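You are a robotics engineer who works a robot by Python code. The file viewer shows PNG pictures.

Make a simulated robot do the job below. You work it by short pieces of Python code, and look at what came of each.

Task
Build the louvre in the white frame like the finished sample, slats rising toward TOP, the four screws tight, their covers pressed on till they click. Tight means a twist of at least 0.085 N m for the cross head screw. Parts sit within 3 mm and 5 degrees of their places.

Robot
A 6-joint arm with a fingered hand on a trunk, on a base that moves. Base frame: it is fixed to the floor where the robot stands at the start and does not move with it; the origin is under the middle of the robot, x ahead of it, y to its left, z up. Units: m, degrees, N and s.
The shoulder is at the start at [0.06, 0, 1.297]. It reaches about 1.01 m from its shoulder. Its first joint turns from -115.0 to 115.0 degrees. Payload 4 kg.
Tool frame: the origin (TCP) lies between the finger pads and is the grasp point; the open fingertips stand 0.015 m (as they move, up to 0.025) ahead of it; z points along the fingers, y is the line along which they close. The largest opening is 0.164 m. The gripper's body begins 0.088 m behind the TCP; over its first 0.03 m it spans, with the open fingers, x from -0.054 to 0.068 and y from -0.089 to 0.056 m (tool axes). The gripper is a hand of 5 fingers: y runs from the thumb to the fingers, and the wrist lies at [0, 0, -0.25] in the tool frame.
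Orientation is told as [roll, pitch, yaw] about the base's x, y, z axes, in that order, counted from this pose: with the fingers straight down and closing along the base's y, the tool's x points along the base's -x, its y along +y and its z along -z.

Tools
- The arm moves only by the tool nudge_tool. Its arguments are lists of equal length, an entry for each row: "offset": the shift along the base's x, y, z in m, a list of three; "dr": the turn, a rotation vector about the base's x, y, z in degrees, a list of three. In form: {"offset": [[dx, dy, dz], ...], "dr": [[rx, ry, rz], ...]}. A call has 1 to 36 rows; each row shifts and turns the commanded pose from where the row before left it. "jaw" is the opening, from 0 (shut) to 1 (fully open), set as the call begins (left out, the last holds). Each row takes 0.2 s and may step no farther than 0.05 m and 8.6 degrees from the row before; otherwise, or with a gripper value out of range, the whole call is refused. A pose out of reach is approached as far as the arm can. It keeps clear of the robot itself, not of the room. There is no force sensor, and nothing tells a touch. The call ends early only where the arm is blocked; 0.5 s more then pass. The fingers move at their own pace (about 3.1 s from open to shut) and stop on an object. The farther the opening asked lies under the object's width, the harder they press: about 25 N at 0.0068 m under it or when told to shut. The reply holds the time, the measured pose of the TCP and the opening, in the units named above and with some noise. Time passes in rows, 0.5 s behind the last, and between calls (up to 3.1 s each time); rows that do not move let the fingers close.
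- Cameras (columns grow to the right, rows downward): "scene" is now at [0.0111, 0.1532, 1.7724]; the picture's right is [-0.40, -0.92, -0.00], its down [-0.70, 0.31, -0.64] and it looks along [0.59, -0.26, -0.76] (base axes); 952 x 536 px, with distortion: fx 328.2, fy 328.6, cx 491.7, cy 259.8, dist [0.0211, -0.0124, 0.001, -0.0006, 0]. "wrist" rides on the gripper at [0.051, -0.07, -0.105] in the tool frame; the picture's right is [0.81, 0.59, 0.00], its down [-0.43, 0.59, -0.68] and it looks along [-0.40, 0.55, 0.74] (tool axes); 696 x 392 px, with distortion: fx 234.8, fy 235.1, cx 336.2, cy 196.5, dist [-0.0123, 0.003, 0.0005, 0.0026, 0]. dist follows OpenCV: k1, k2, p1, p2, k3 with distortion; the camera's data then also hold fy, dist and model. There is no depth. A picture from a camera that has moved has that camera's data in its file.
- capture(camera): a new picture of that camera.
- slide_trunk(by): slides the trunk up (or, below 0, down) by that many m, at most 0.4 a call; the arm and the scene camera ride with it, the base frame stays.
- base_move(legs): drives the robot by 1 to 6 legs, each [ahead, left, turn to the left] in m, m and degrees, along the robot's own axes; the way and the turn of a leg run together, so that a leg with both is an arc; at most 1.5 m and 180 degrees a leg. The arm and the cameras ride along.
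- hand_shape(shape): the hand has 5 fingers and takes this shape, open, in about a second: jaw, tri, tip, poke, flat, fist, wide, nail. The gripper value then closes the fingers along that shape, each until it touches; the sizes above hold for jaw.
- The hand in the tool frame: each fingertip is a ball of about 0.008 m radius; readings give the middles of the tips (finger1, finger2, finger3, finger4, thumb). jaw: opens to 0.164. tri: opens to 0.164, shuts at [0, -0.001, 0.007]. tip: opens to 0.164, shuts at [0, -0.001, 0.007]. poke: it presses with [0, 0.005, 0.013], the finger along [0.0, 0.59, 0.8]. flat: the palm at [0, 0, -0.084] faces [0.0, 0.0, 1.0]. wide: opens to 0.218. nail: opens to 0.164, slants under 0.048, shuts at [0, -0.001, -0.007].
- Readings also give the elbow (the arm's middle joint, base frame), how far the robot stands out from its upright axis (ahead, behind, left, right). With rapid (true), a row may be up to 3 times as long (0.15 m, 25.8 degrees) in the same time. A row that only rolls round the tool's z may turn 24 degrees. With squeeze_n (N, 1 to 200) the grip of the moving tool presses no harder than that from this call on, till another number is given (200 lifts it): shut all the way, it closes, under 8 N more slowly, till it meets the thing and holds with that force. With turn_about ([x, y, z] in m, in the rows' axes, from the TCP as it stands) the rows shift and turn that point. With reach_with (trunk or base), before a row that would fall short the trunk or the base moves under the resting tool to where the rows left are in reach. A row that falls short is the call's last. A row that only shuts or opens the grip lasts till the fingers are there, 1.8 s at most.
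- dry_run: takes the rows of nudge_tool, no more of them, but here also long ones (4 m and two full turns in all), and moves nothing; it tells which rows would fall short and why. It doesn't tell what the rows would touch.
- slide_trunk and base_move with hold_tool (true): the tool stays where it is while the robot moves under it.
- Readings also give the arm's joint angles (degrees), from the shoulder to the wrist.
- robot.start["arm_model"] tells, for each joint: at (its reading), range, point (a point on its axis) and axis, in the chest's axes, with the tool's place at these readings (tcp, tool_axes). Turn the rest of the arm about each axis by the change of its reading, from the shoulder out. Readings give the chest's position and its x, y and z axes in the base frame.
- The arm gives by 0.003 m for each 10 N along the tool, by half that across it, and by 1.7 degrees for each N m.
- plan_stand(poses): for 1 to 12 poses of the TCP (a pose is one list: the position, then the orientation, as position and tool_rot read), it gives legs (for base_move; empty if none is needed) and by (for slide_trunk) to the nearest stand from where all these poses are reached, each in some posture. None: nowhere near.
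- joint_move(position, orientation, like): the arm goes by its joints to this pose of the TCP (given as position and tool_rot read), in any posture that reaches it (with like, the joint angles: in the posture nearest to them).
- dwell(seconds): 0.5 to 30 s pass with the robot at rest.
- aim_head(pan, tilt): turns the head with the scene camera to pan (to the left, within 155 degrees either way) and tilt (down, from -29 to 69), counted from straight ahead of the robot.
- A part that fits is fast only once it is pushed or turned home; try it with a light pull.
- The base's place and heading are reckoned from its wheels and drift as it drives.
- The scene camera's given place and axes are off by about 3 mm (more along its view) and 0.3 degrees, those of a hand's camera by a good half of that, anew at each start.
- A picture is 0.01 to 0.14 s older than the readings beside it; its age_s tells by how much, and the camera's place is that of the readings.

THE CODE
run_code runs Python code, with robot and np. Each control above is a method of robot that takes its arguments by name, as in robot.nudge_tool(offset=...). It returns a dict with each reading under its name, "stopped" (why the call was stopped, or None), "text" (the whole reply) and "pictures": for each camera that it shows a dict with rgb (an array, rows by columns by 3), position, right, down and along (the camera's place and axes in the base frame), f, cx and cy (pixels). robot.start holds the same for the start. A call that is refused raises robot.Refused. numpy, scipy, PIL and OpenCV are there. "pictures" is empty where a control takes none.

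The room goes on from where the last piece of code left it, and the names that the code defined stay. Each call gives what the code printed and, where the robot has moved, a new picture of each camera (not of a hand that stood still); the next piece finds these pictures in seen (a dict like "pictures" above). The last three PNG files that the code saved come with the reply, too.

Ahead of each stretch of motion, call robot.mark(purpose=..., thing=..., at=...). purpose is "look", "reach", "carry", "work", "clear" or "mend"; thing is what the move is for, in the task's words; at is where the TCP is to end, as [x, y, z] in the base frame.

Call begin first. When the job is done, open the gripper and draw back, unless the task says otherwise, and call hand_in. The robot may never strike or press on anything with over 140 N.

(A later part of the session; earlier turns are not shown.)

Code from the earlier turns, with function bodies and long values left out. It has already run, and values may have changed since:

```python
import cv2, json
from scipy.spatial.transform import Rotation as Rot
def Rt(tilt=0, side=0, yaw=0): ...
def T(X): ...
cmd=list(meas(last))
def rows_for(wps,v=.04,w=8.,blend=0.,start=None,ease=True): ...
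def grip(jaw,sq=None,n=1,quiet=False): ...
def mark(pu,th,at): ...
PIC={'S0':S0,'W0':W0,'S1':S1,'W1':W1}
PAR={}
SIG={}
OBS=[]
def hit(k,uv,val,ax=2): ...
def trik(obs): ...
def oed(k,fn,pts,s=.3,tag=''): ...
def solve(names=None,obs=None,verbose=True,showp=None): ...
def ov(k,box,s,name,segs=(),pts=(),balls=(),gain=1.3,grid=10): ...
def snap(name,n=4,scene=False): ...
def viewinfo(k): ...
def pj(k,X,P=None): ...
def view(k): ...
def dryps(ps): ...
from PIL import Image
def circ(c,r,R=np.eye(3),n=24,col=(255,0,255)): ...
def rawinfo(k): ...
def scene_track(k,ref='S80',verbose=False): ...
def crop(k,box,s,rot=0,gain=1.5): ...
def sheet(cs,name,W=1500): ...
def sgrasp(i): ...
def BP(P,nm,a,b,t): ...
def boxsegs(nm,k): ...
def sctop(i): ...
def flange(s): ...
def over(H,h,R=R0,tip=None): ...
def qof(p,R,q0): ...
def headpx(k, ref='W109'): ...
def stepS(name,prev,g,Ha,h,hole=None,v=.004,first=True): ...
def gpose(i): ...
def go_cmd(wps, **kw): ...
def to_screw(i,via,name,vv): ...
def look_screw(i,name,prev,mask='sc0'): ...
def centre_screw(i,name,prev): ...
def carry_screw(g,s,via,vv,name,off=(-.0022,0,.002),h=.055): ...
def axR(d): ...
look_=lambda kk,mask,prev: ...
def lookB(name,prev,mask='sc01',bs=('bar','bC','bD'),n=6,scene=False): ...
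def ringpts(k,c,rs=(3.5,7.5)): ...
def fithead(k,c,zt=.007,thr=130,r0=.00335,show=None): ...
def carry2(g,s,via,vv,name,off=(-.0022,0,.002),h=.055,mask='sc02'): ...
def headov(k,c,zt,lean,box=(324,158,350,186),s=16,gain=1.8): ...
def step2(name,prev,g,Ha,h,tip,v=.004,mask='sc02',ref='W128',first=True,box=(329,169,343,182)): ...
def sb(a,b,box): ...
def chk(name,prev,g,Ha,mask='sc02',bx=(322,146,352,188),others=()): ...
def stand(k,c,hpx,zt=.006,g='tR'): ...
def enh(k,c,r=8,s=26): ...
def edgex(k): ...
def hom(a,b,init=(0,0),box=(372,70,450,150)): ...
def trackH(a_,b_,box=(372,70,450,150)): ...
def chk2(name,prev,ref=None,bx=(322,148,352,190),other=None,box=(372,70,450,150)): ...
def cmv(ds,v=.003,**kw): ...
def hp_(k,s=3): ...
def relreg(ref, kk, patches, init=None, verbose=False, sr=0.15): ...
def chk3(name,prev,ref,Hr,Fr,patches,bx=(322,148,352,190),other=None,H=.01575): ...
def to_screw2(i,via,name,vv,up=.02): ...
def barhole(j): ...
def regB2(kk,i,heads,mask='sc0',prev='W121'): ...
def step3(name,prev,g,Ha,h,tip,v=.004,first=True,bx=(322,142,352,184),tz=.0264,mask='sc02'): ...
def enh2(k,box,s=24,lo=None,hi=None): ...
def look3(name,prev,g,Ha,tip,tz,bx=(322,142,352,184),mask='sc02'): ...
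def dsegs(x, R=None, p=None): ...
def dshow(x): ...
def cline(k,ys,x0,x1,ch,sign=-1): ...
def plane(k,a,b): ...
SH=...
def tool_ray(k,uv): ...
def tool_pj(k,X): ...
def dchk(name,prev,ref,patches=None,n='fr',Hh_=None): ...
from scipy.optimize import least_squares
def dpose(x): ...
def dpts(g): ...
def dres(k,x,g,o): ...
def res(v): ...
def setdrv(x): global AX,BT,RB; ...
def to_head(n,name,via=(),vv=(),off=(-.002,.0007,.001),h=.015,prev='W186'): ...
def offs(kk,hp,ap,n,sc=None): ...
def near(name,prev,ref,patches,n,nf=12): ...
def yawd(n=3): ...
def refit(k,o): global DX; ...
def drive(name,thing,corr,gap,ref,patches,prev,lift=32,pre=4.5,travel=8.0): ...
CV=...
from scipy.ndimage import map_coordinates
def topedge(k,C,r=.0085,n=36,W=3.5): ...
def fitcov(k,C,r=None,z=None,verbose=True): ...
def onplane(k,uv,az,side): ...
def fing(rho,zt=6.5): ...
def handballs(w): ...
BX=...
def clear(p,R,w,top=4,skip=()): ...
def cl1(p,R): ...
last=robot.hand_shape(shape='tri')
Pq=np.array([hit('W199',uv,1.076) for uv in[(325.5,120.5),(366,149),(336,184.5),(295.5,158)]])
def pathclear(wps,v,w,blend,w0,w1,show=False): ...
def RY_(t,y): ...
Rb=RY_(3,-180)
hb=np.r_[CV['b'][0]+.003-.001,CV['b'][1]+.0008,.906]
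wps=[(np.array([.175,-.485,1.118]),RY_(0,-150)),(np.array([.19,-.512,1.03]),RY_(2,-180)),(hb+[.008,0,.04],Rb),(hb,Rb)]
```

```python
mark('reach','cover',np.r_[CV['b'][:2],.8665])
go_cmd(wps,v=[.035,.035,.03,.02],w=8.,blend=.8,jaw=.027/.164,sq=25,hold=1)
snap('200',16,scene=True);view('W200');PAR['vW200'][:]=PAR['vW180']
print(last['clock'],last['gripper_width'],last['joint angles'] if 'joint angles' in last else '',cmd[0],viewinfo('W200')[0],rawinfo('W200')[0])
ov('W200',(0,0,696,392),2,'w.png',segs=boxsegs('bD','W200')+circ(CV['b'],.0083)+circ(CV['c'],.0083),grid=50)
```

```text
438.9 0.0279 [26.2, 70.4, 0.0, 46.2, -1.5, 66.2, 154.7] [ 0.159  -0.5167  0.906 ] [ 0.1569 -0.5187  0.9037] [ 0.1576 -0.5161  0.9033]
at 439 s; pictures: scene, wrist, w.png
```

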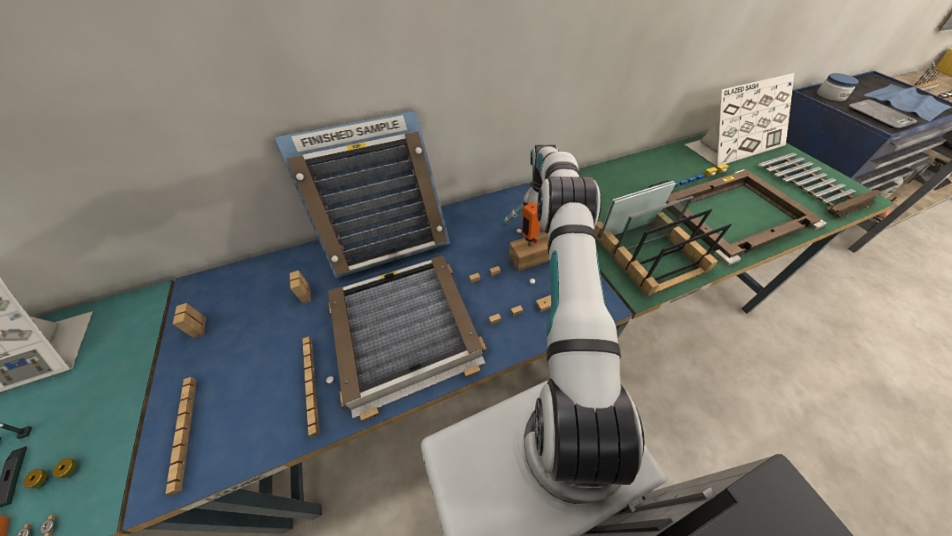

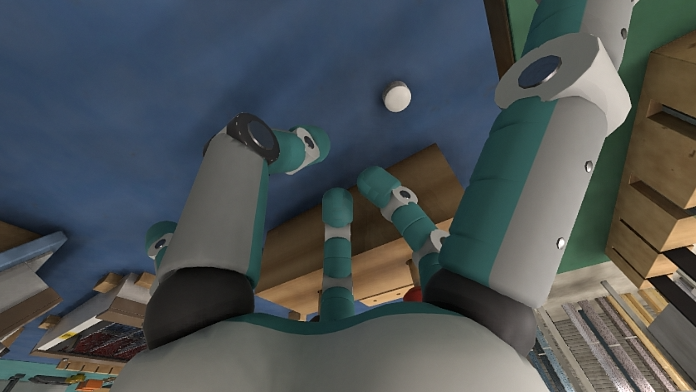

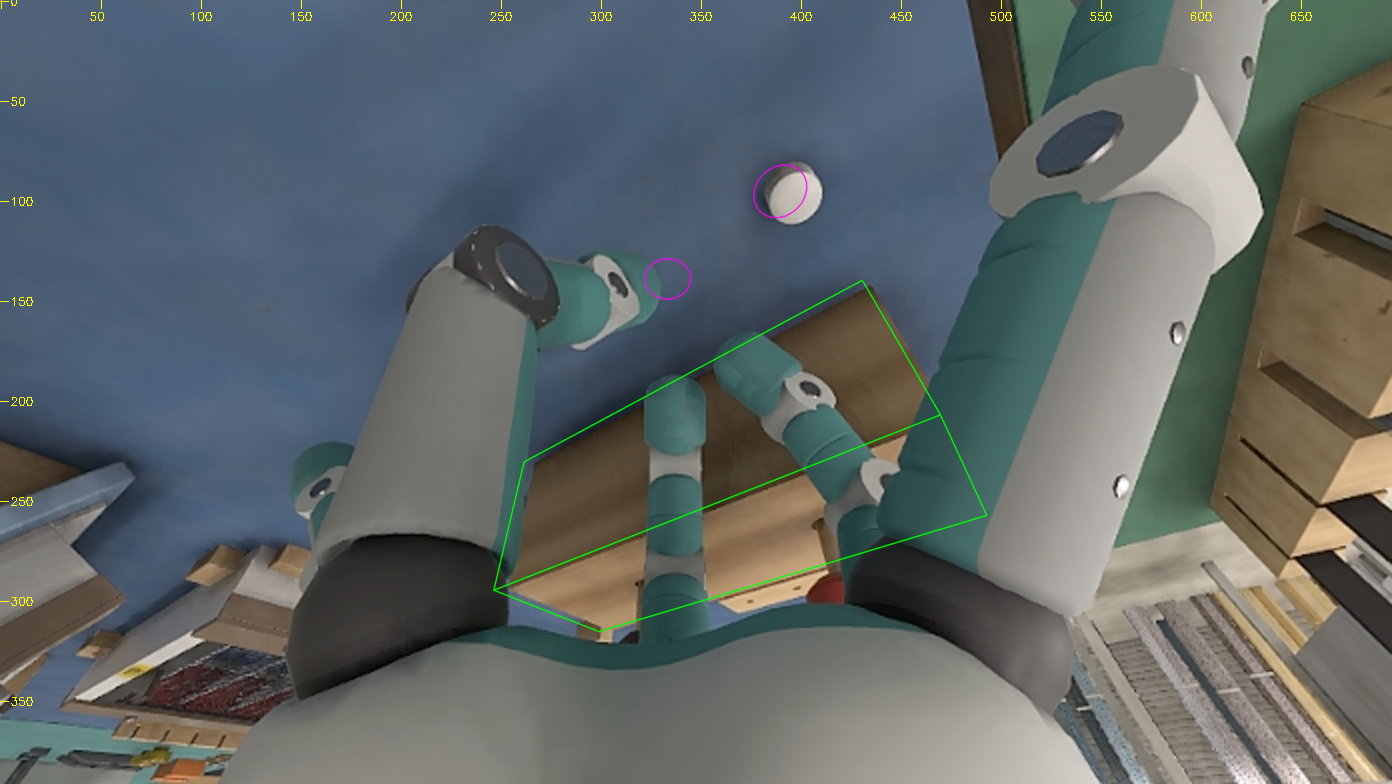

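```python
scene_track('S200')
sheet([crop('S199',(490,195,570,275),9,gain=1.3),crop('S200',(490,195,570,275),9,gain=1.3)],'a.png',1440)
Image.fromarray(crop('W200',(230,60,460,260),6,gain=1.8)).save('b.png')
print(last['text']);print(hit('S200',(518,231),.8566),pj('W200',hit('S200',(518,231),.8566)))
print(PAR['vW180'],PAR['vW126'],PAR['vW160'])
```

```text
S200 7 patches, rms 0.053
clock: 438.9
position: [0.7747, -0.8339, 0.9048]
tool_rot: [3.2, 0.0, 84.4]
gripper_width: 0.0279
shape: tri
fingertips: [[0.1118, -0.036, -0.0108], [0.0119, 0.0165, 0.0058], [-0.012, 0.0174, 0.0056], [-0.1121, -0.0359, -0.0103], [0.0004, -0.0216, 0.0052]]
joint angles: [26.2, 70.4, 0.0, 46.2, -1.5, 66.2, 154.7]
elbow: [0.4619, -0.6351, 1.2978]
joints allow a turn about the tool's z of: [10.0, -320.0]
trunk travel left (down, up): [-0.748, 0.242]
robot x, y, heading: [0.1133, -0.4504, -5.5]
stands out: [0.802, 0.333, 0.308, 0.446]
chest position: [0.1129, -0.4496, 1.2212]
chest axes: [[0.9954, -0.0954, -0.0022], [0.0954, 0.9954, 0.0004], [0.0022, -0.0007, 1.0]]
head pan, tilt: [-23.6, 49.9]
[ 0.1948 -0.4618  0.8566] [[240.5216 143.1643]]
[ 0.0024 -0.0003 -0.0009  0.001   0.0011 -0.0026] [ 0.0012  0.0001 -0.0008 -0.0015  0.0004 -0.002 ] [ 0.0003  0.0001  0.0016 -0.0015 -0.0001 -0.0016]
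at 439 s; pictures: a.png, b.png
```

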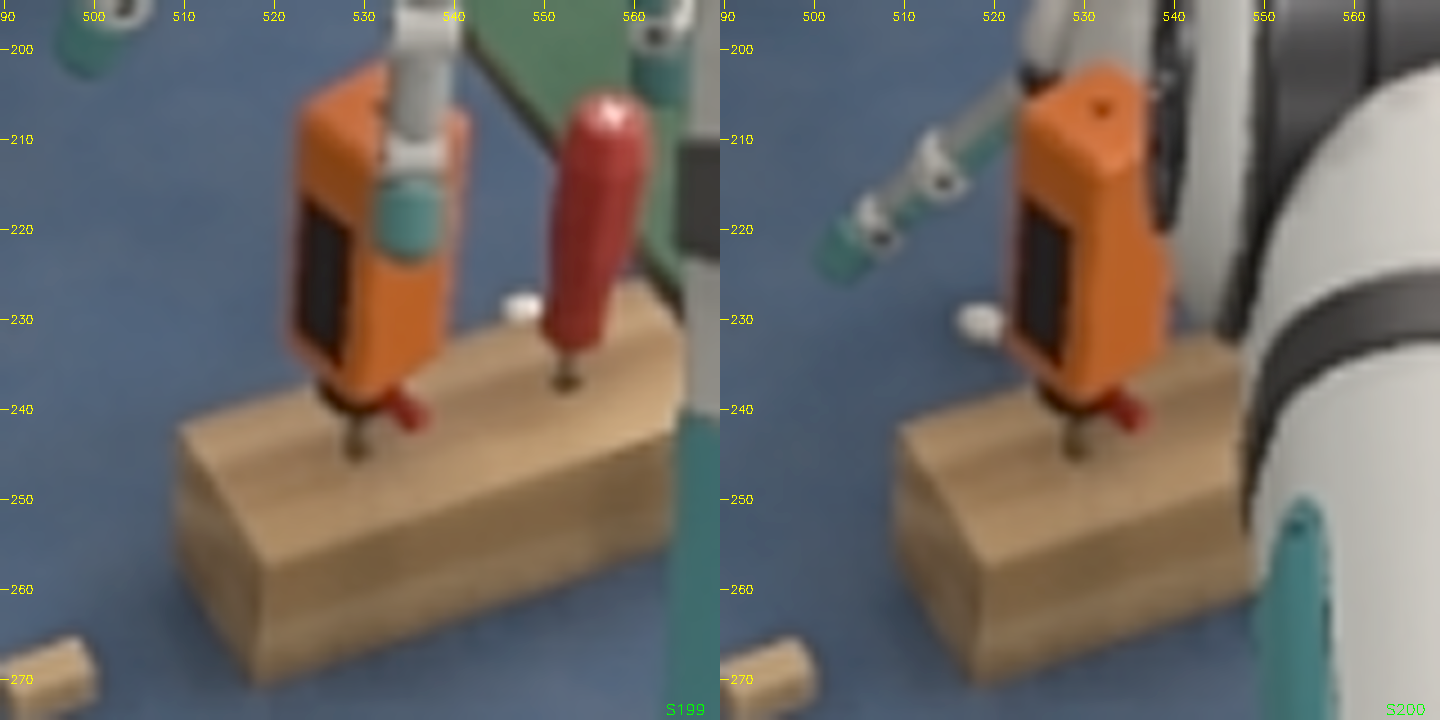

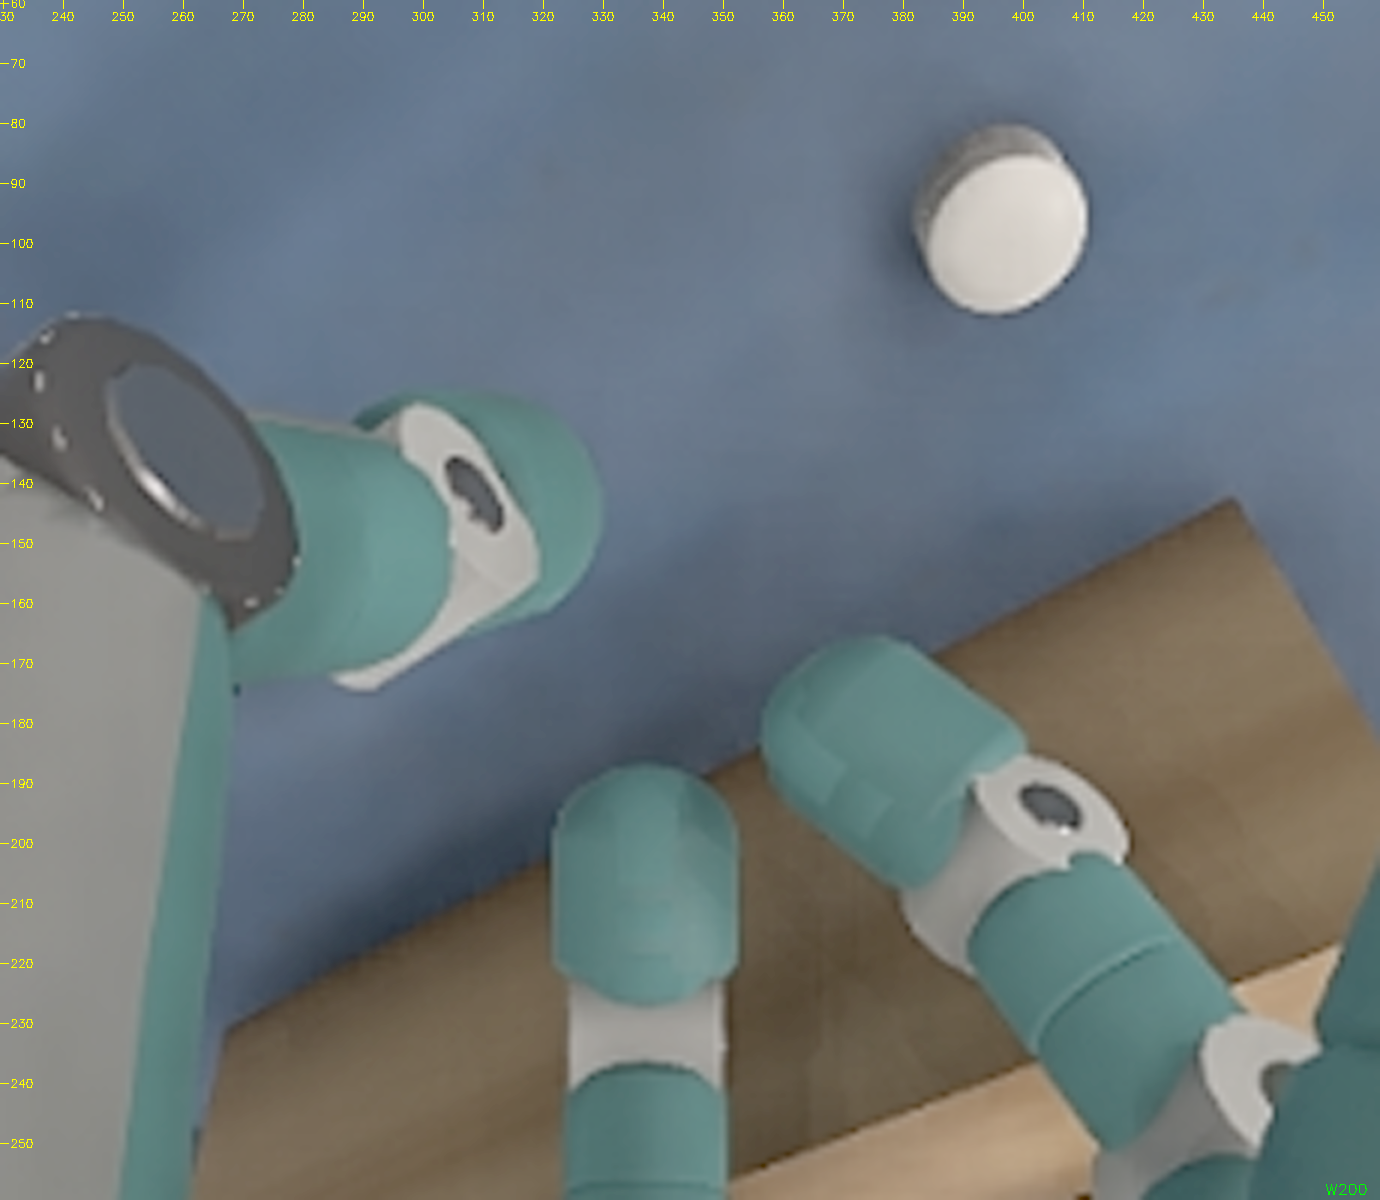

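```python
CV['b']=hit('S200',(518.6,230.6),.8545);CV['b'][2]=.8566;print(CV['b'],'wall',hit('W199',(660,150),.848),hit('W199',(657,40),.848))
for y in(-140,-150,-160,-165): print(y,clear(np.r_[SH['fr'][:2],.9175],Rt(0,0,y),.018,3,skip=('frame',)))
Rb=Rt(0,0,-165);hb=np.r_[CV['b'][0]+.001,CV['b'][1],.903]
ps=pathclear([(hb,Rb)],[.02],5.,0,.028,.026)
mark('mend','cover',np.r_[CV['b'][:2],.8665])
go_cmd([(hb,Rb)],v=.02,w=5.,jaw=.025/.164,sq=25,hold=1)
snap('201',16,scene=True);view('W201');PAR['vW201'][:]=PAR['vW126']
print(last['clock'],last['gripper_width'],cmd[0],viewinfo('W201')[0],rawinfo('W201')[0])
ov('W201',(0,0,696,392),2,'w.png',segs=boxsegs('bD','W201')+circ(CV['b'],.0083)+circ(CV['c'],.0083),grid=50)
```

```text
[ 0.1975 -0.4657  0.8566] wall [ 0.4428 -0.9102  0.848 ] [ 0.4418 -0.6866  0.848 ]
-140 [(-7.2, 'sample', 'f1'), (63.9, 'bC', 'f2'), (68.1, 'tabF', 'f4')]
-150 [(33.1, 'sample', 'f1'), (48.8, 'tabF', 'f4'), (63.3, 'bC', 'f2')]
-160 [(31.6, 'tabF', 'f4'), (39.0, 'sample', 'cam'), (63.3, 'bC', 'f2')]
-165 [(25.1, 'tabF', 'f4'), (41.1, 'sample', 'cam'), (63.6, 'bC', 'f2')]
5 rows; worst [(14.2, 'block', 'f3', 0), (19.8, 'block', 'f3', 1), (26.3, 'block', 'f3', 2)]
every row is in reach
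fingertips at the last pose, as now bent (base frame): [[0.873, -0.892, 0.914], [0.804, -0.802, 0.897], [0.8, -0.778, 0.897], [0.836, -0.671, 0.913], [0.84, -0.784, 0.897]]
440.7 0.0253 [ 0.1985 -0.4657  0.903 ] [ 0.1957 -0.4675  0.9025] [ 0.1959 -0.4663  0.9017]
at 441 s; pictures: scene, wrist, w.png
```

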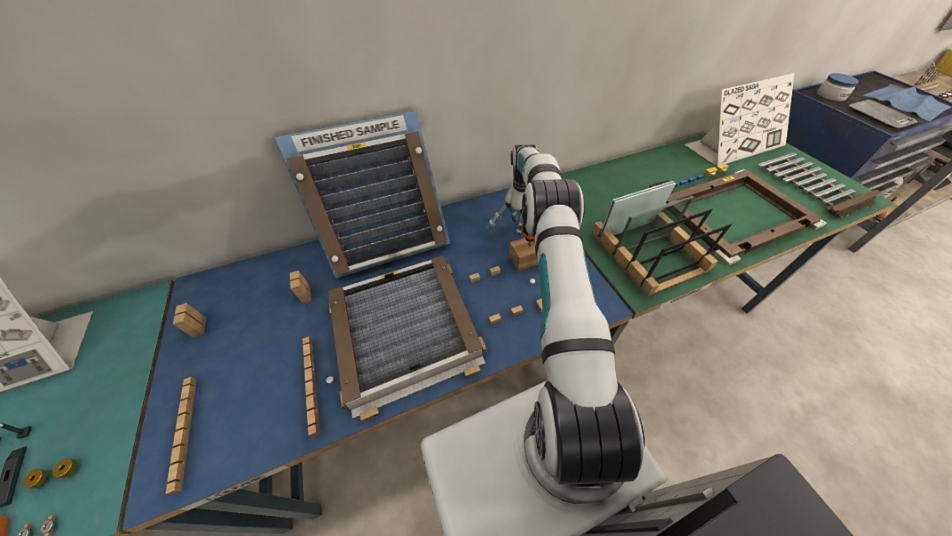

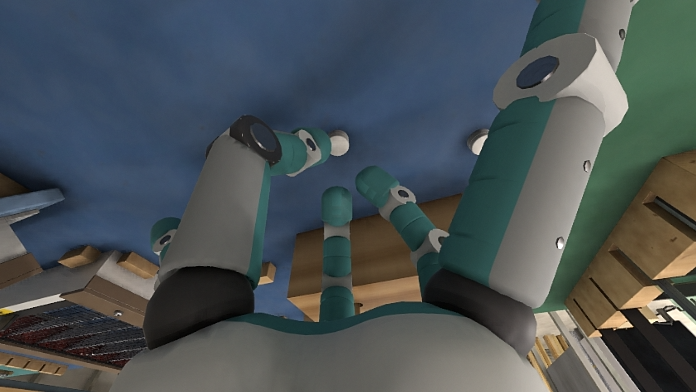

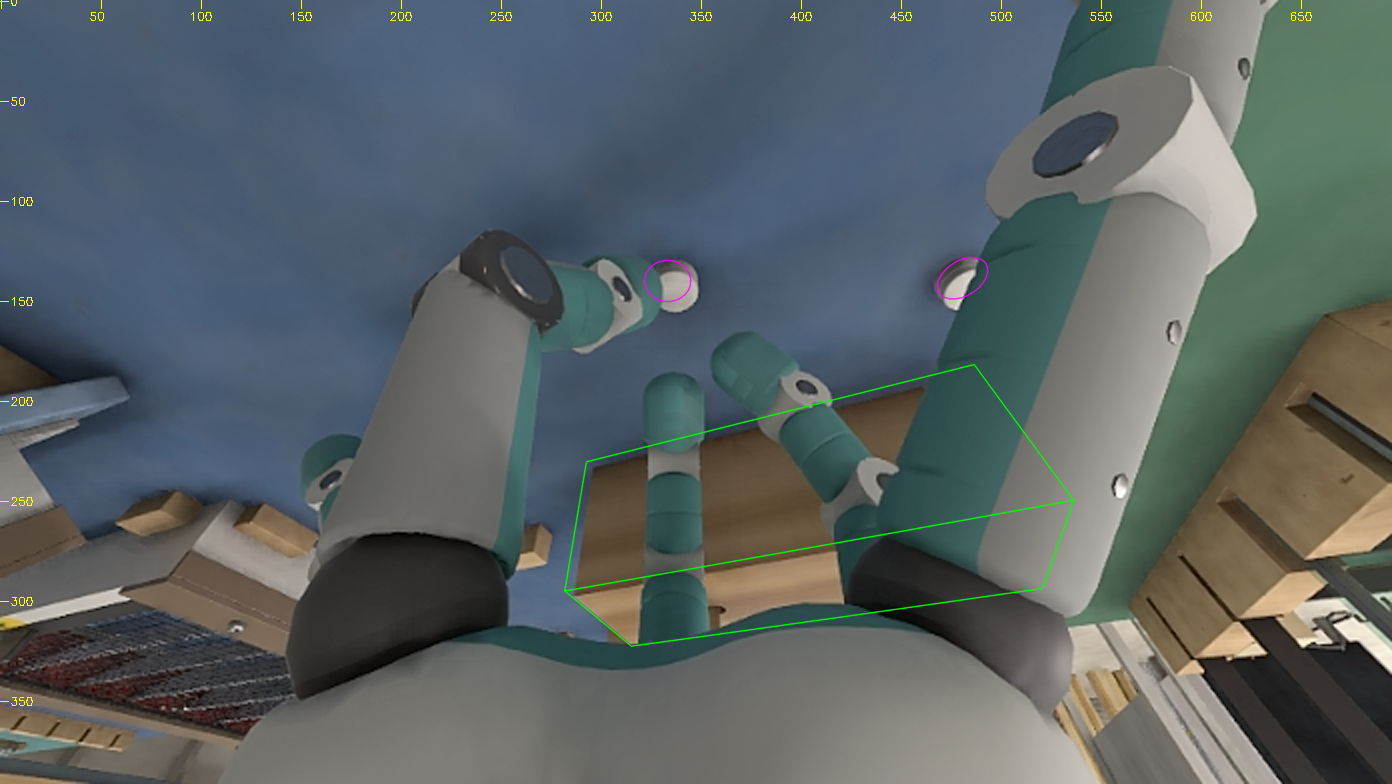

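```python
print(last['elbow'],T(last['elbow']),last['joint angles'])
sheet([crop('W201',(315,120,365,170),12,gain=1.3),crop('S201',(495,135,615,275),6,gain=1.2)],'a.png',1400)
Image.fromarray(crop('W201',(265,175,485,325),6,gain=2)).save('b.png')
```

```text
[0.4771, -0.6125, 1.298] [-0.1605 -0.3258  1.2978] [21.7, 71.6, 0.0, 44.2, -0.2, 64.3, 143.7]
at 441 s; pictures: a.png, b.png
```

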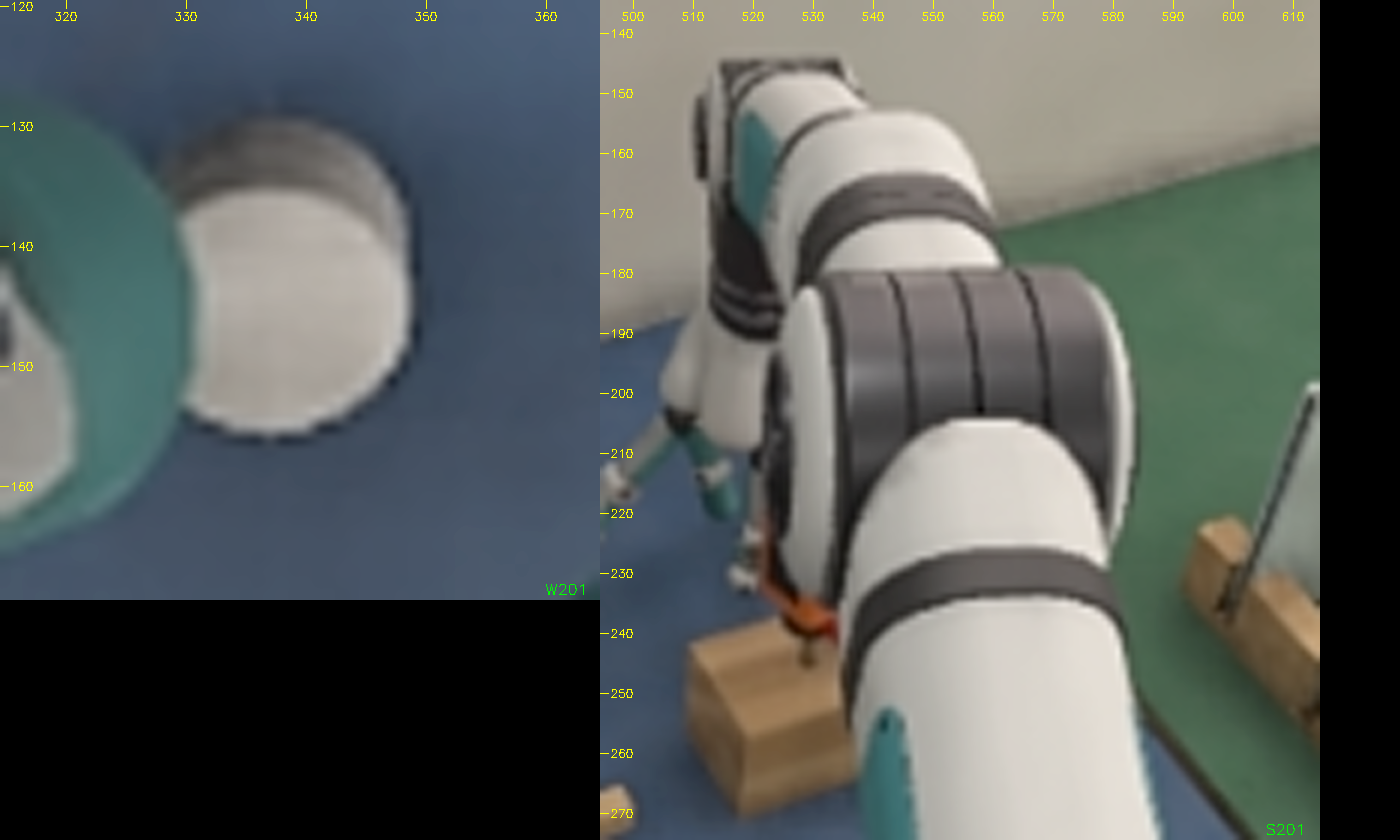

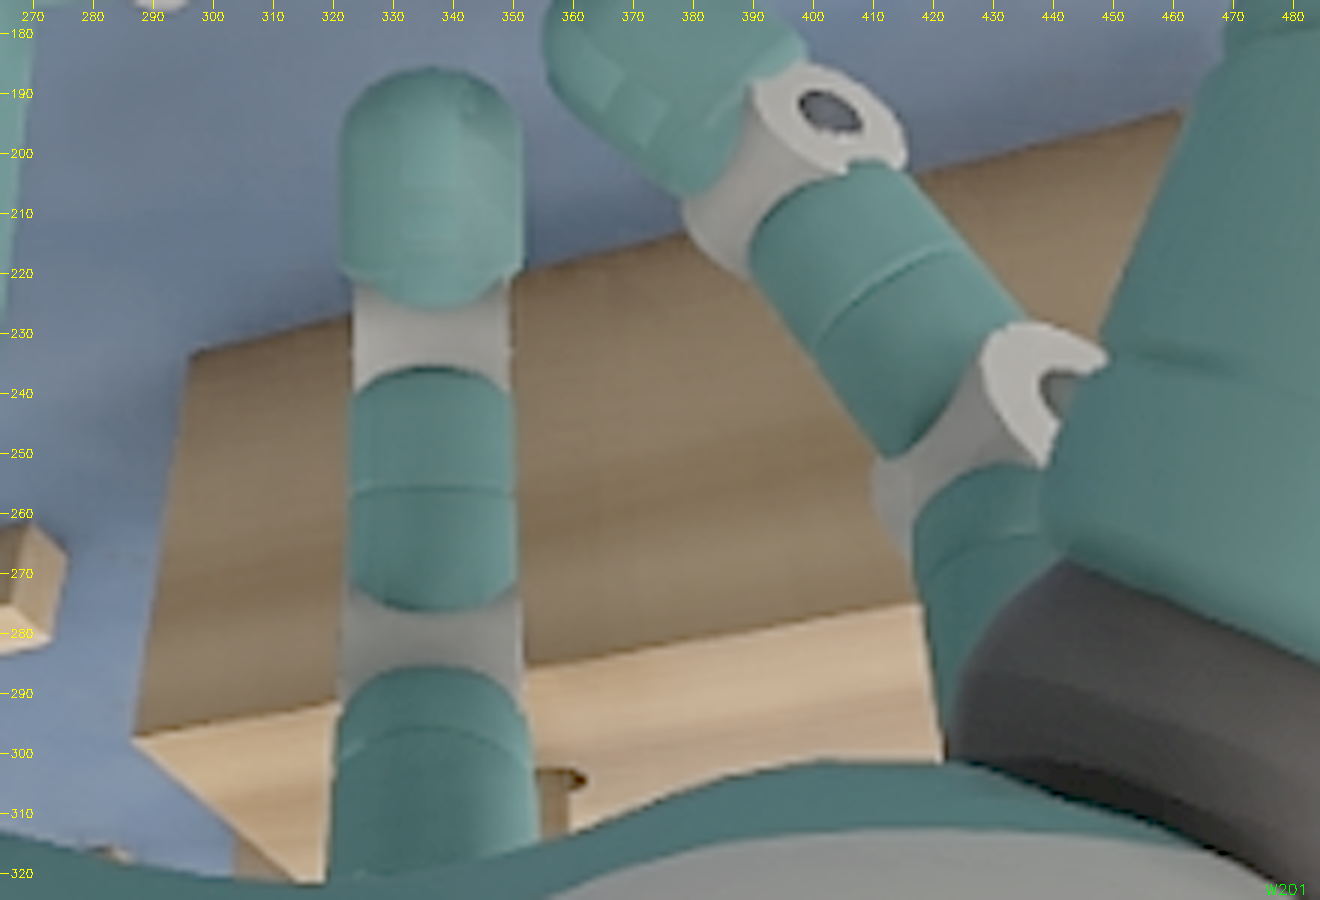

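```python
kk='W201';OBS[:]=[o for o in OBS if o[1]!=kk];SIG['v'+kk]=(PAR['v'+kk].copy(),np.r_[[.003]*3,np.radians([.15]*3)])
E=lambda a,b:(lambda P:(BP(P,'bD',*a),BP(P,'bD',*b)))
oed(kk,E((1,-1,0),(1,1,0)),[(298,233.1),(321,227.4),(353,219.9),(376,213.9),(420,203.1),(459,193.4)],.3,'b')
oed(kk,E((1,-1,1),(1,1,1)),[(289,297),(319,291.7),(354,285.7),(385,280.5),(416,275.3)],.3,'b')
oed(kk,E((1,1,0),(1,1,1)),[(295.8,236),(291.5,265),(287,295)],.3,'b')
oed(kk,E((-1,1,1),(1,1,1)),[(289,299.5),(303,310),(316,320)],.4,'b')
solve(['v'+kk],[o for o in OBS if o[1]==kk]);p,R=viewinfo(kk);print(p,np.round(Rot.from_matrix(R@cmd[1].T).as_rotvec(degrees=True),2),'reg-cmd',np.round((p-cmd[0])*1e3,1))
C,r=fitcov(kk,hit(kk,(337.3,145.5),.8566));print('cover - hand mm',np.round((C-p)*1e3,2))
C2,r2=fitcov(kk,hit(kk,(484,144),.8566),r=.0083)
ov(kk,(315,120,365,170),14,'a.png',segs=circ(C,r)+circ(C-[0,0,.0087],r,col=(0,255,0)),gain=1.3)
print('screw picks: z of grasp views',[(k,np.round(viewinfo(k)[0][2],4),np.round(PIC[k]['cmd'][0][2],4)) for k in('W141','W143','W150','W163')])
```

```text
vW201 [-1.7 -4.3 -5.5 -3.  -0.6 -2.1] +- [0.7 0.7 0.9 2.4 2.4 1.8]
W201 b 0.6/0.6
[ 0.2027 -0.4669  0.9031] [-0.02  0.41  0.38] reg-cmd [ 4.2 -1.2  0.1]
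W201 centre [ 0.199  -0.4658  0.8566] r 8.46 n 24 rms 0.11 px [337.  145.7]
cover - hand mm [ -3.68   1.14 -46.53]
W201 centre [ 0.1619 -0.5663  0.8566] r 8.31 n 17 rms 0.09 px [483.7 144.7]
screw picks: z of grasp views [('W141', np.float64(0.9207), np.float64(0.922)), ('W143', np.float64(0.923), np.float64(0.9239)), ('W150', np.float64(0.914), np.float64(0.9139)), ('W163', np.float64(0.9193), np.float64(0.9202))]
at 441 s; pictures: a.png
```

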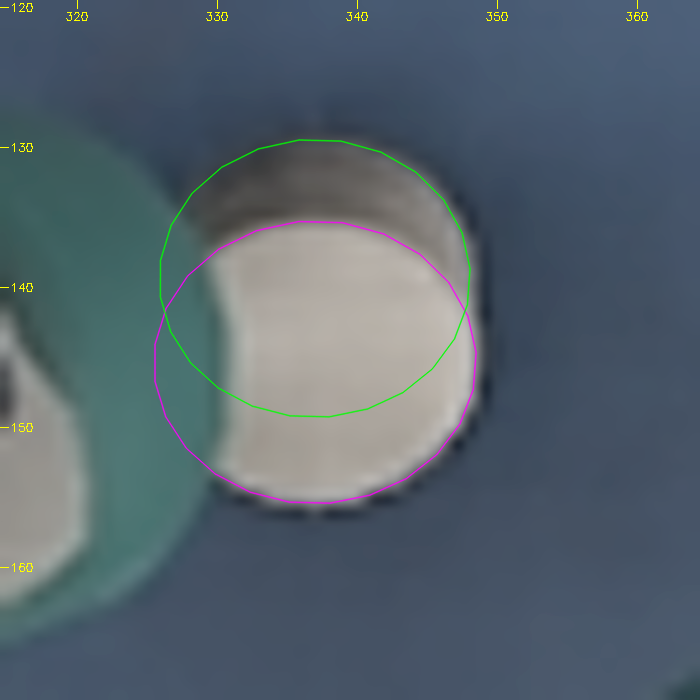

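```python
cs=[crop(k,(322,152,356,190),10,gain=1.8) for k in('W123','W126','W155','W167')];sheet(cs,'a.png',1400)
for k in('W123','W126','W155','W160','W167','W170'):
    try:
        C,n,r,P=fithead(k,(338.5,172.5));p,R=viewinfo(k);print('  in tool',np.round(R.T@(C-p)*1e3,2),'tips centre',np.round(np.array(PIC[k]['reading']['fingertips'])[[1,2,4]]*1e3,1).tolist())
    except Exception as e: print(k,e)
p,R=viewinfo('W201');C,r=fitcov('W201',hit('W201',(337.3,145.5),.8566));print(np.round(R.T@(C-p)*1e3,2))
print(tool_pj('W201',np.array([[0,0,z] for z in(.007,.009,.012,.02,.03,.0465)])))
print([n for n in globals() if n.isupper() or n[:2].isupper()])
```

```text
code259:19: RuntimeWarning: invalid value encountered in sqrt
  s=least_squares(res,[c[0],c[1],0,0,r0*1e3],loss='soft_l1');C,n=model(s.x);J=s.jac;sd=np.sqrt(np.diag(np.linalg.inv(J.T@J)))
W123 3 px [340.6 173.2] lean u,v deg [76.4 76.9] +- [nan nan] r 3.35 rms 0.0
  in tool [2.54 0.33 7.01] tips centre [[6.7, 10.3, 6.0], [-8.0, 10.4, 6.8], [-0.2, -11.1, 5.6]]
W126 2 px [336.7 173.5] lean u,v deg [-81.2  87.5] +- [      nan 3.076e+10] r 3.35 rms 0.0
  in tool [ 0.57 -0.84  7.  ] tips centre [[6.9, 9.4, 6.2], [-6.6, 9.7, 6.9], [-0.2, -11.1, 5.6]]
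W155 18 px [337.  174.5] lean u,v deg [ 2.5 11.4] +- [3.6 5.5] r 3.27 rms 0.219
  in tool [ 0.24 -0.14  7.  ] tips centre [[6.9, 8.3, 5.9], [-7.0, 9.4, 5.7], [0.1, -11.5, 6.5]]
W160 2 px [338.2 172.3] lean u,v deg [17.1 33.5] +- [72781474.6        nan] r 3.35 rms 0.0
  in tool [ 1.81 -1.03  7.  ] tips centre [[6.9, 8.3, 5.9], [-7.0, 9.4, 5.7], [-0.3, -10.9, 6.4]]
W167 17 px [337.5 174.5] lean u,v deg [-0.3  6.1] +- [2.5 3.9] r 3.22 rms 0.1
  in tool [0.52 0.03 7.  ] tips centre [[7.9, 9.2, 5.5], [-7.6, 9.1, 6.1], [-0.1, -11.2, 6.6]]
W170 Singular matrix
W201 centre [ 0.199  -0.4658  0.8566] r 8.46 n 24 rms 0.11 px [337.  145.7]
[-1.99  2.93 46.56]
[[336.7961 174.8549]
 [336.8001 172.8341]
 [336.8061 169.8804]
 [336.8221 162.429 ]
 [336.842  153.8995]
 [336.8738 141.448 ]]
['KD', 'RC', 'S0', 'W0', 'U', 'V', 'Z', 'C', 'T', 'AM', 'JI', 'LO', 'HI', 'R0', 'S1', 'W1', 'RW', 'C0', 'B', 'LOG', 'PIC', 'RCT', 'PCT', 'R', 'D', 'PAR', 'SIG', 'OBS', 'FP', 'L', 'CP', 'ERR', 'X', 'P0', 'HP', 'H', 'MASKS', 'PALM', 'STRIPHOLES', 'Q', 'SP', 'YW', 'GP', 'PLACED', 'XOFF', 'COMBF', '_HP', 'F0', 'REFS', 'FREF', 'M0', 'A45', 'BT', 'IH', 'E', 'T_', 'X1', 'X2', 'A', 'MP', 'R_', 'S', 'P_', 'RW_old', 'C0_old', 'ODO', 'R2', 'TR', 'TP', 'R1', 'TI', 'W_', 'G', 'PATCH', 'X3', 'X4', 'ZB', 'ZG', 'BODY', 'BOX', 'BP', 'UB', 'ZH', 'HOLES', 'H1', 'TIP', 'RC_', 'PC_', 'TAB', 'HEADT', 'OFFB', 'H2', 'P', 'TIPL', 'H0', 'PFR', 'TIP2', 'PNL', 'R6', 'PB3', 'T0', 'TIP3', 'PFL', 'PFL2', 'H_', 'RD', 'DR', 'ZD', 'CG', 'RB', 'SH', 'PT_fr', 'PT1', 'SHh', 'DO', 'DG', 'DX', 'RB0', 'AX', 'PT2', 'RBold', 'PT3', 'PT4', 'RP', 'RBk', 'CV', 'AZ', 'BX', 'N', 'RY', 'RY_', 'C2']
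at 441 s; pictures: a.png
```

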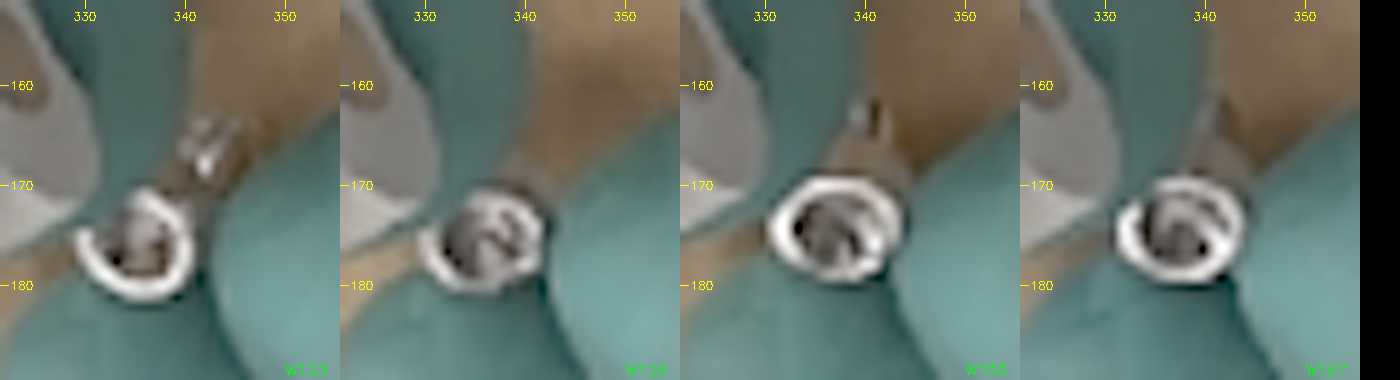

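```python
def covtool(k,guess,r=.00833):
    # cover top centre in tool frame, depth from given z
    pass
def cchk(name,prev,z=.8566,guess=None,ref=None,patches=None,nf=12,bx=(315,135,365,195)):
    kk='W'+name;snap(name,nf);view(kk);PAR['v'+kk][:]=PAR['v'+prev]
    if patches: print('reg',relreg(ref,kk,patches,init=prev)[2:])
    p,R=viewinfo(kk);C,r=fitcov(kk,guess,z=z)
    print(kk,'t',last['clock'],'w',last['gripper_width'],'hand',np.round(p,4),'d',np.round((p-viewinfo(prev)[0])*1e3,2),'reg-cmd',np.round((p-cmd[0])*1e3,1),'raw-cmd',np.round((rawinfo(kk)[0]-cmd[0])*1e3,1),'cover-hand',np.round((C-p)*1e3,2),'tool',np.round(R.T@(C-p)*1e3,2))
    ov(kk,bx,12,'a.png',segs=circ(C,r),gain=1.3);return C,r
PT5=[(297,234,10,.848),(288,297,10,.918),(390,280,12,.918),(435,200,10,.848),(268,272,10,.86),(80,255,14,.86),(135,262,14,.86),(45,197,14,.87),(479,143,8,.855),(640,240,16,.88)]
mark('reach','cover',np.r_[C[:2],.8665])
cmv([(-3,.9,-10),(0,0,-13)],v=.012,blend=.5,hold=1)
Cb,r=cchk('202','W201',guess=C,ref='W201',patches=PT5)
print(trik([('W201',pj('W201',C)[0]),('W202',pj('W202',Cb)[0])]))
```

```text
reg (5, 0.53)
Traceback (most recent call last):
  File "code384", line 13, in <module>
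    Cb,r=cchk('202','W201',guess=C,ref='W201',patches=PT5)
         ~~~~^^^^^^^^^^^^^^^^^^^^^^^^^^^^^^^^^^^^^^^^^^^^^
  File "code384", line 7, in cchk
    p,R=viewinfo(kk);C,r=fitcov(kk,guess,z=z)
                         ~~~~~~^^^^^^^^^^^^^^
  File "code365", line 20, in fitcov
    P=topedge(k,C,rr,W=W);X=np.array([hit(k,p,z) for p in P])[:,:2]
                            ~~~~~~~~~~~~~~~~~~~~~~~~~~~~~~~~~^^^^^^
IndexError: too many indices for array: array is 1-dimensional, but 2 were indexed
at 442 s; pictures: scene, wrist
```

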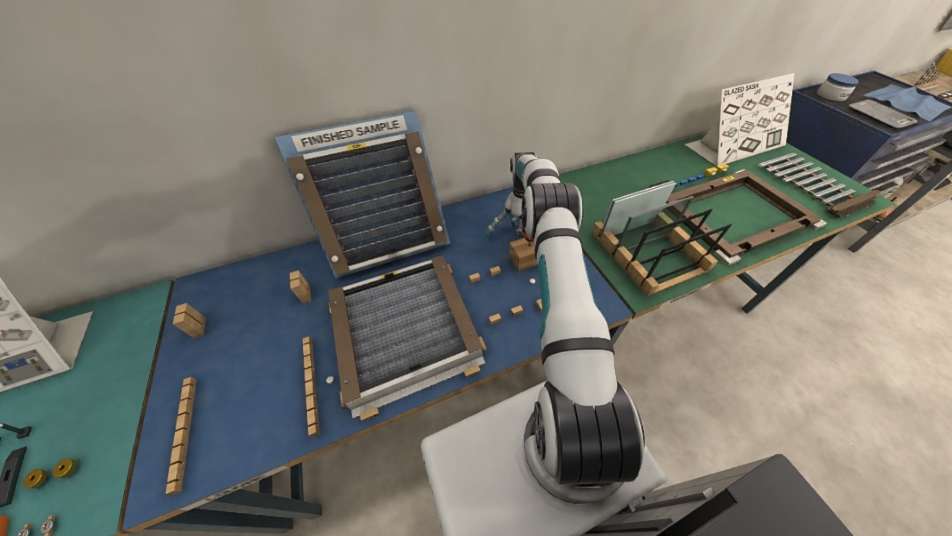

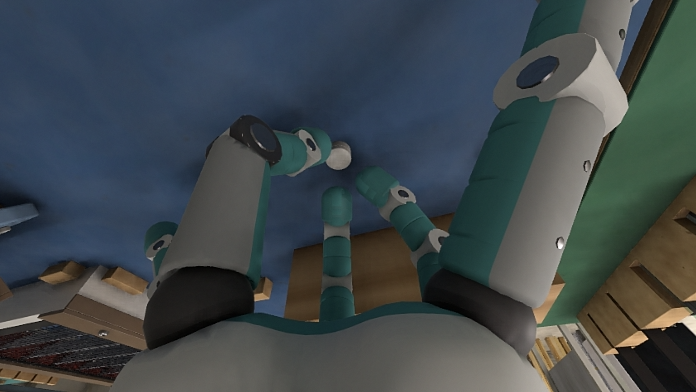

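```python
def topedge2(k,C,r,nrm=None,n=48,W=3.):
    im=PIC[k]['rgb'].astype(np.float32);g=im[...,0];teal=cv2.dilate(((im[...,1]-im[...,0]>14)&(im[...,1]>im[...,2]-9)).astype(np.uint8),np.ones((3,3)))
    c=pj(k,C)[0];lev=map_coordinates(g,[[c[1]],[c[0]+2]],order=1)[0];a=np.linspace(0,2*np.pi,n,endpoint=False)
    E=pj(k,C+r*np.c_[np.cos(a),np.sin(a),0*a]);out=[]
    for i,e in enumerate(E):
        t=E[(i+1)%n]-E[i-1];d=np.array([t[1],-t[0]]);d/=np.linalg.norm(d)
        if d@(e-c)<0: d=-d
        s=np.arange(-W,W+.01,.1);v=map_coordinates(g,[e[1]+s*d[1],e[0]+s*d[0]],order=3,mode='nearest');dv=np.gradient(v);j=dv.argmin();q=e+s[j]*d
        if 3<j<len(s)-4 and v[max(j-12,0)]>.72*lev and dv[j]<-1.2 and not(teal[int(round(q[1])),int(round(q[0]))] and q[0]<c[0]+2 and q[1]<c[1]+6): out.append(q)
    return np.array(out)
def fitcov(k,C,r=None,z=None,verbose=True,px=None):
    C=np.array(C,float);z=C[2] if z is None else z;rr=.00833
    if px is not None: C=hit(k,px,z)
    for W in(4,2.5,1.5):
        P=topedge2(k,C,rr,W=W);X=np.array([hit(k,p,z) for p in P])[:,:2]
        s=least_squares(lambda v:np.r_[(np.linalg.norm(X-v[:2]*1e-3,axis=1)*1e3-v[2]),(v[2]-8.33)*(.3 if r is None else 8)],[C[0]*1e3,C[1]*1e3,rr*1e3],loss='soft_l1',f_scale=.2)
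        C=np.r_[s.x[:2]*1e-3,z];rr=s.x[2]*1e-3
    if verbose: print(k,'centre',np.round(C,4),'r',round(rr*1e3,2),'n',len(P),'rms',round(np.sqrt(np.mean(s.fun**2)),2),'px',np.round(pj(k,C)[0],1))
    return C,rr
C1_,_=fitcov('W201',C);Cb,r=fitcov('W202',C,px=(338.5,159));p,R=viewinfo('W202')
print(p,(p-viewinfo('W201')[0])*1e3,(rawinfo('W202')[0]-rawinfo('W201')[0])*1e3,'raw',rawinfo('W202')[0],cmd[0],'cover-hand',np.round((Cb-p)*1e3,2),np.round(R.T@(Cb-p)*1e3,2))
print(trik([('W201',pj('W201',C1_)[0]),('W202',pj('W202',Cb)[0])]))
ov('W202',(315,135,365,195),12,'a.png',segs=circ(Cb,r),gain=1.6)
```

```text
W201 centre [ 0.199  -0.4658  0.8566] r 8.45 n 33 rms 0.17 px [337.1 145.7]
W202 centre [ 0.1979 -0.4652  0.8566] r 8.37 n 36 rms 0.14 px [337.8 158.8]
[ 0.1975 -0.4644  0.8796] [ -5.1706   2.5022 -23.4903] [ -2.0977   3.4842 -20.919 ] raw [ 0.1938 -0.4628  0.8808] [ 0.1955 -0.4648  0.88  ] cover-hand [  0.34  -0.79 -23.04] [ 0.95 -0.2  23.04]
(array([ 0.2089, -0.4694,  0.8742]), [0.0, 0.0])
at 442 s; pictures: a.png
```

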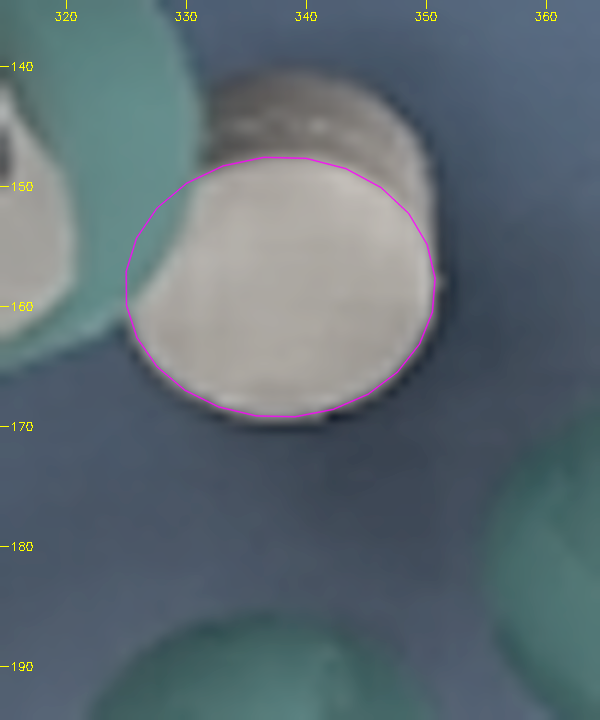

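```python
cmv([(0,-.3,-13.5)],v=.007)
print(last['clock'],last['fingertips'])
snap('203',10);view('W203');PAR['vW203'][:]=PAR['vW202']
p,R=viewinfo('W203');Cc,r=fitcov('W203',Cb,px=(337.5,171));print('hand',p,'raw',rawinfo('W203')[0],cmd[0],'tool',np.round(R.T@(Cc-p)*1e3,2))
grip(.013/.164,2,2,quiet=True);print(last['clock'],last['gripper_width'],last['fingertips'])
snap('204',10);view('W204');PAR['vW204'][:]=PAR['vW202']
p,R=viewinfo('W204');Cd,r2=fitcov('W204',Cb,px=(337.5,171));print('hand',p,'raw',rawinfo('W204')[0],'tool',np.round(R.T@(Cd-p)*1e3,2))
ov('W203',(310,140,370,200),11,'a.png',segs=circ(Cc,r),gain=2);a=np.array(Image.open('a.png'));ov('W204',(310,140,370,200),11,'a.png',segs=circ(Cd,r2),gain=2);sheet([a,np.array(Image.open('a.png'))],'a.png',1320)
```

```text
442.3 [[0.1123, -0.0373, -0.0109], [0.0121, 0.0157, 0.0062], [-0.0118, 0.016, 0.0055], [-0.1127, -0.0361, -0.0112], [-0.0006, -0.02, 0.0053]]
W203 centre [ 0.1991 -0.4658  0.8566] r 8.23 n 47 rms 0.12 px [336.9 172.6]
hand [ 0.1985 -0.4655  0.8649] raw [ 0.1948 -0.4639  0.8661] [ 0.1955 -0.4651  0.8665] tool [ 0.46 -0.5   8.32]
443.6 0.0167 [[0.1057, -0.0336, -0.004], [0.0091, 0.0116, 0.006], [-0.0089, 0.0125, 0.0065], [-0.1056, -0.034, -0.0041], [-0.0008, -0.0151, 0.0063]]
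W204 centre [ 0.1993 -0.4657  0.8566] r 8.22 n 35 rms 0.19 px [336.4 172.1]
hand [ 0.1983 -0.4655  0.8651] raw [ 0.1946 -0.4639  0.8662] tool [ 0.39 -0.91  8.48]
at 444 s; pictures: scene, wrist, a.png
```

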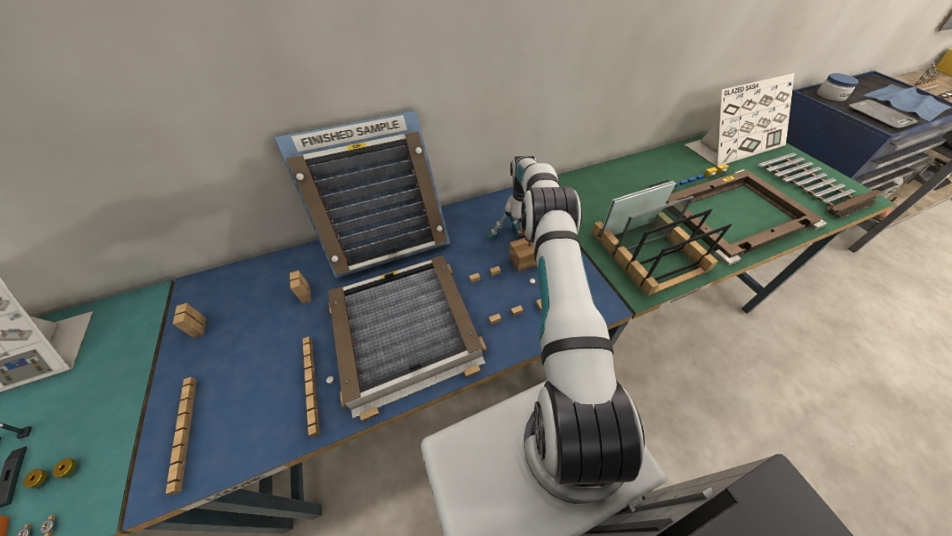

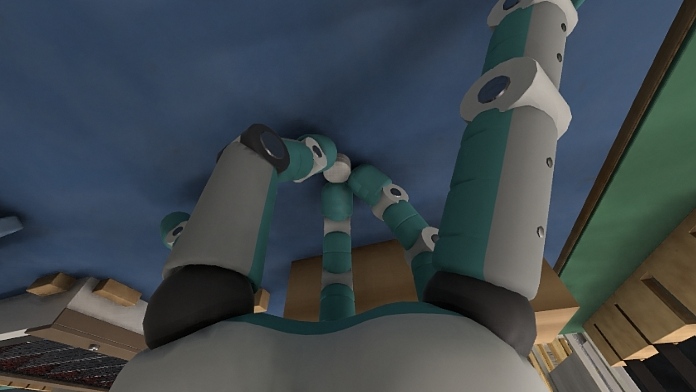

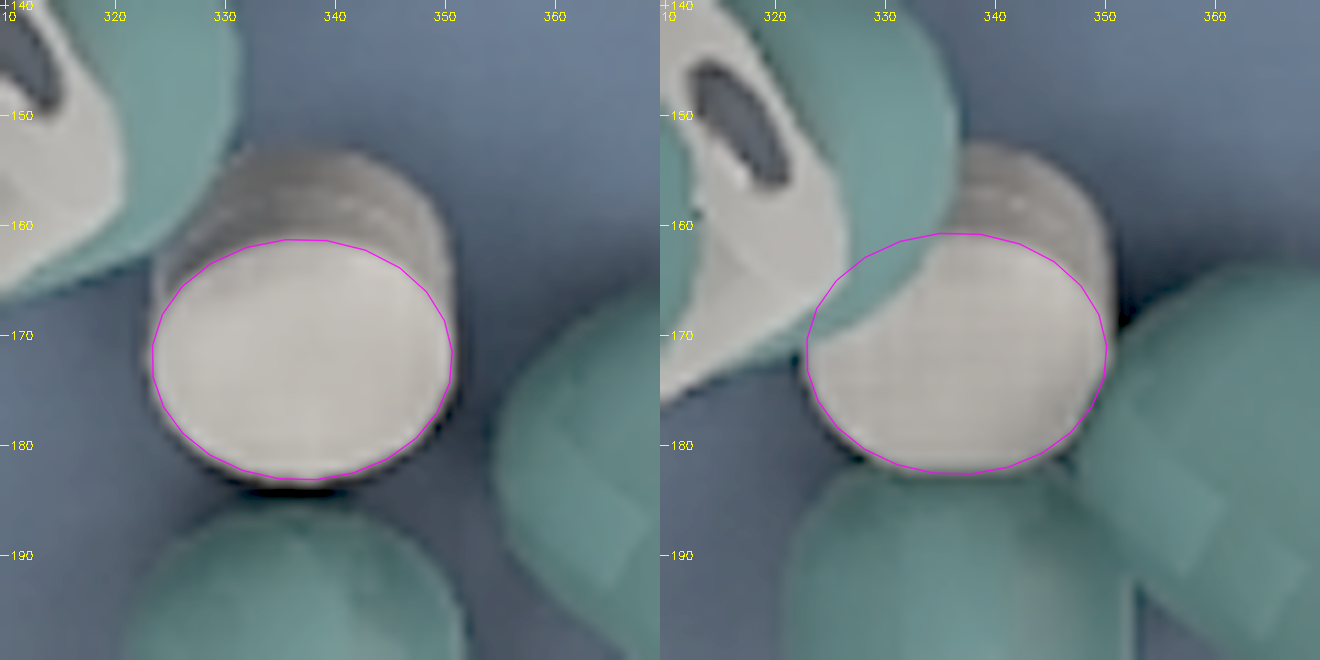

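```python
mark('carry','cover',np.r_[SH['fr'][:2],.917])
cmv([(0,0,16)],v=.006)
snap('205',10);view('W205');PAR['vW205'][:]=PAR['vW202']
def incov(k,zt,px=(336.5,172),r=None):
    p,R=viewinfo(k);C,r=fitcov(k,p,z=p[2]-zt,px=px,r=r,verbose=False);t=R.T@(C-p);print(k,'cover px',np.round(pj(k,C)[0],2),'r',round(r*1e3,2),'tool',np.round(t*1e3,2));return C,t
incov('W204',.009);incov('W205',.009);print(last['clock'],last['gripper_width'])
sheet([crop(k,(310,140,370,200),11,gain=2) for k in('W204','W205')],'a.png',1320)
Rf=Rt(0,0,-155);hf=np.r_[SH['fr'][:2]+[-.003,0],.962]
wps=[(np.array([.19,-.45,.935]),Rt(0,0,-163)),(np.array([.175,-.33,.975]),Rt(0,0,-158)),(hf+[.01,-.04,.012],Rf),(hf,Rf)]
ps=pathclear(wps,[.02,.035,.035,.02],5.,.8,.017,.017)
```

```text
W204 cover px [336.44 172.08] r 8.26 tool [ 0.16 -0.59  9.  ]
W205 cover px [336.47 171.7 ] r 8.25 tool [ 0.34 -0.81  9.  ]
444.9 0.0159
14 rows; worst [(27.3, 'driver', 'palm', 3), (29.5, 'driver', 'palm', 4), (30.8, 'driver', 'palm', 2)]
every row is in reach
fingertips at the last pose, as now bent (base frame): [[0.824, -0.56, 0.966], [0.749, -0.485, 0.956], [0.743, -0.468, 0.956], [0.755, -0.361, 0.966], [0.771, -0.467, 0.956]]
at 445 s; pictures: scene, wrist, a.png
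```

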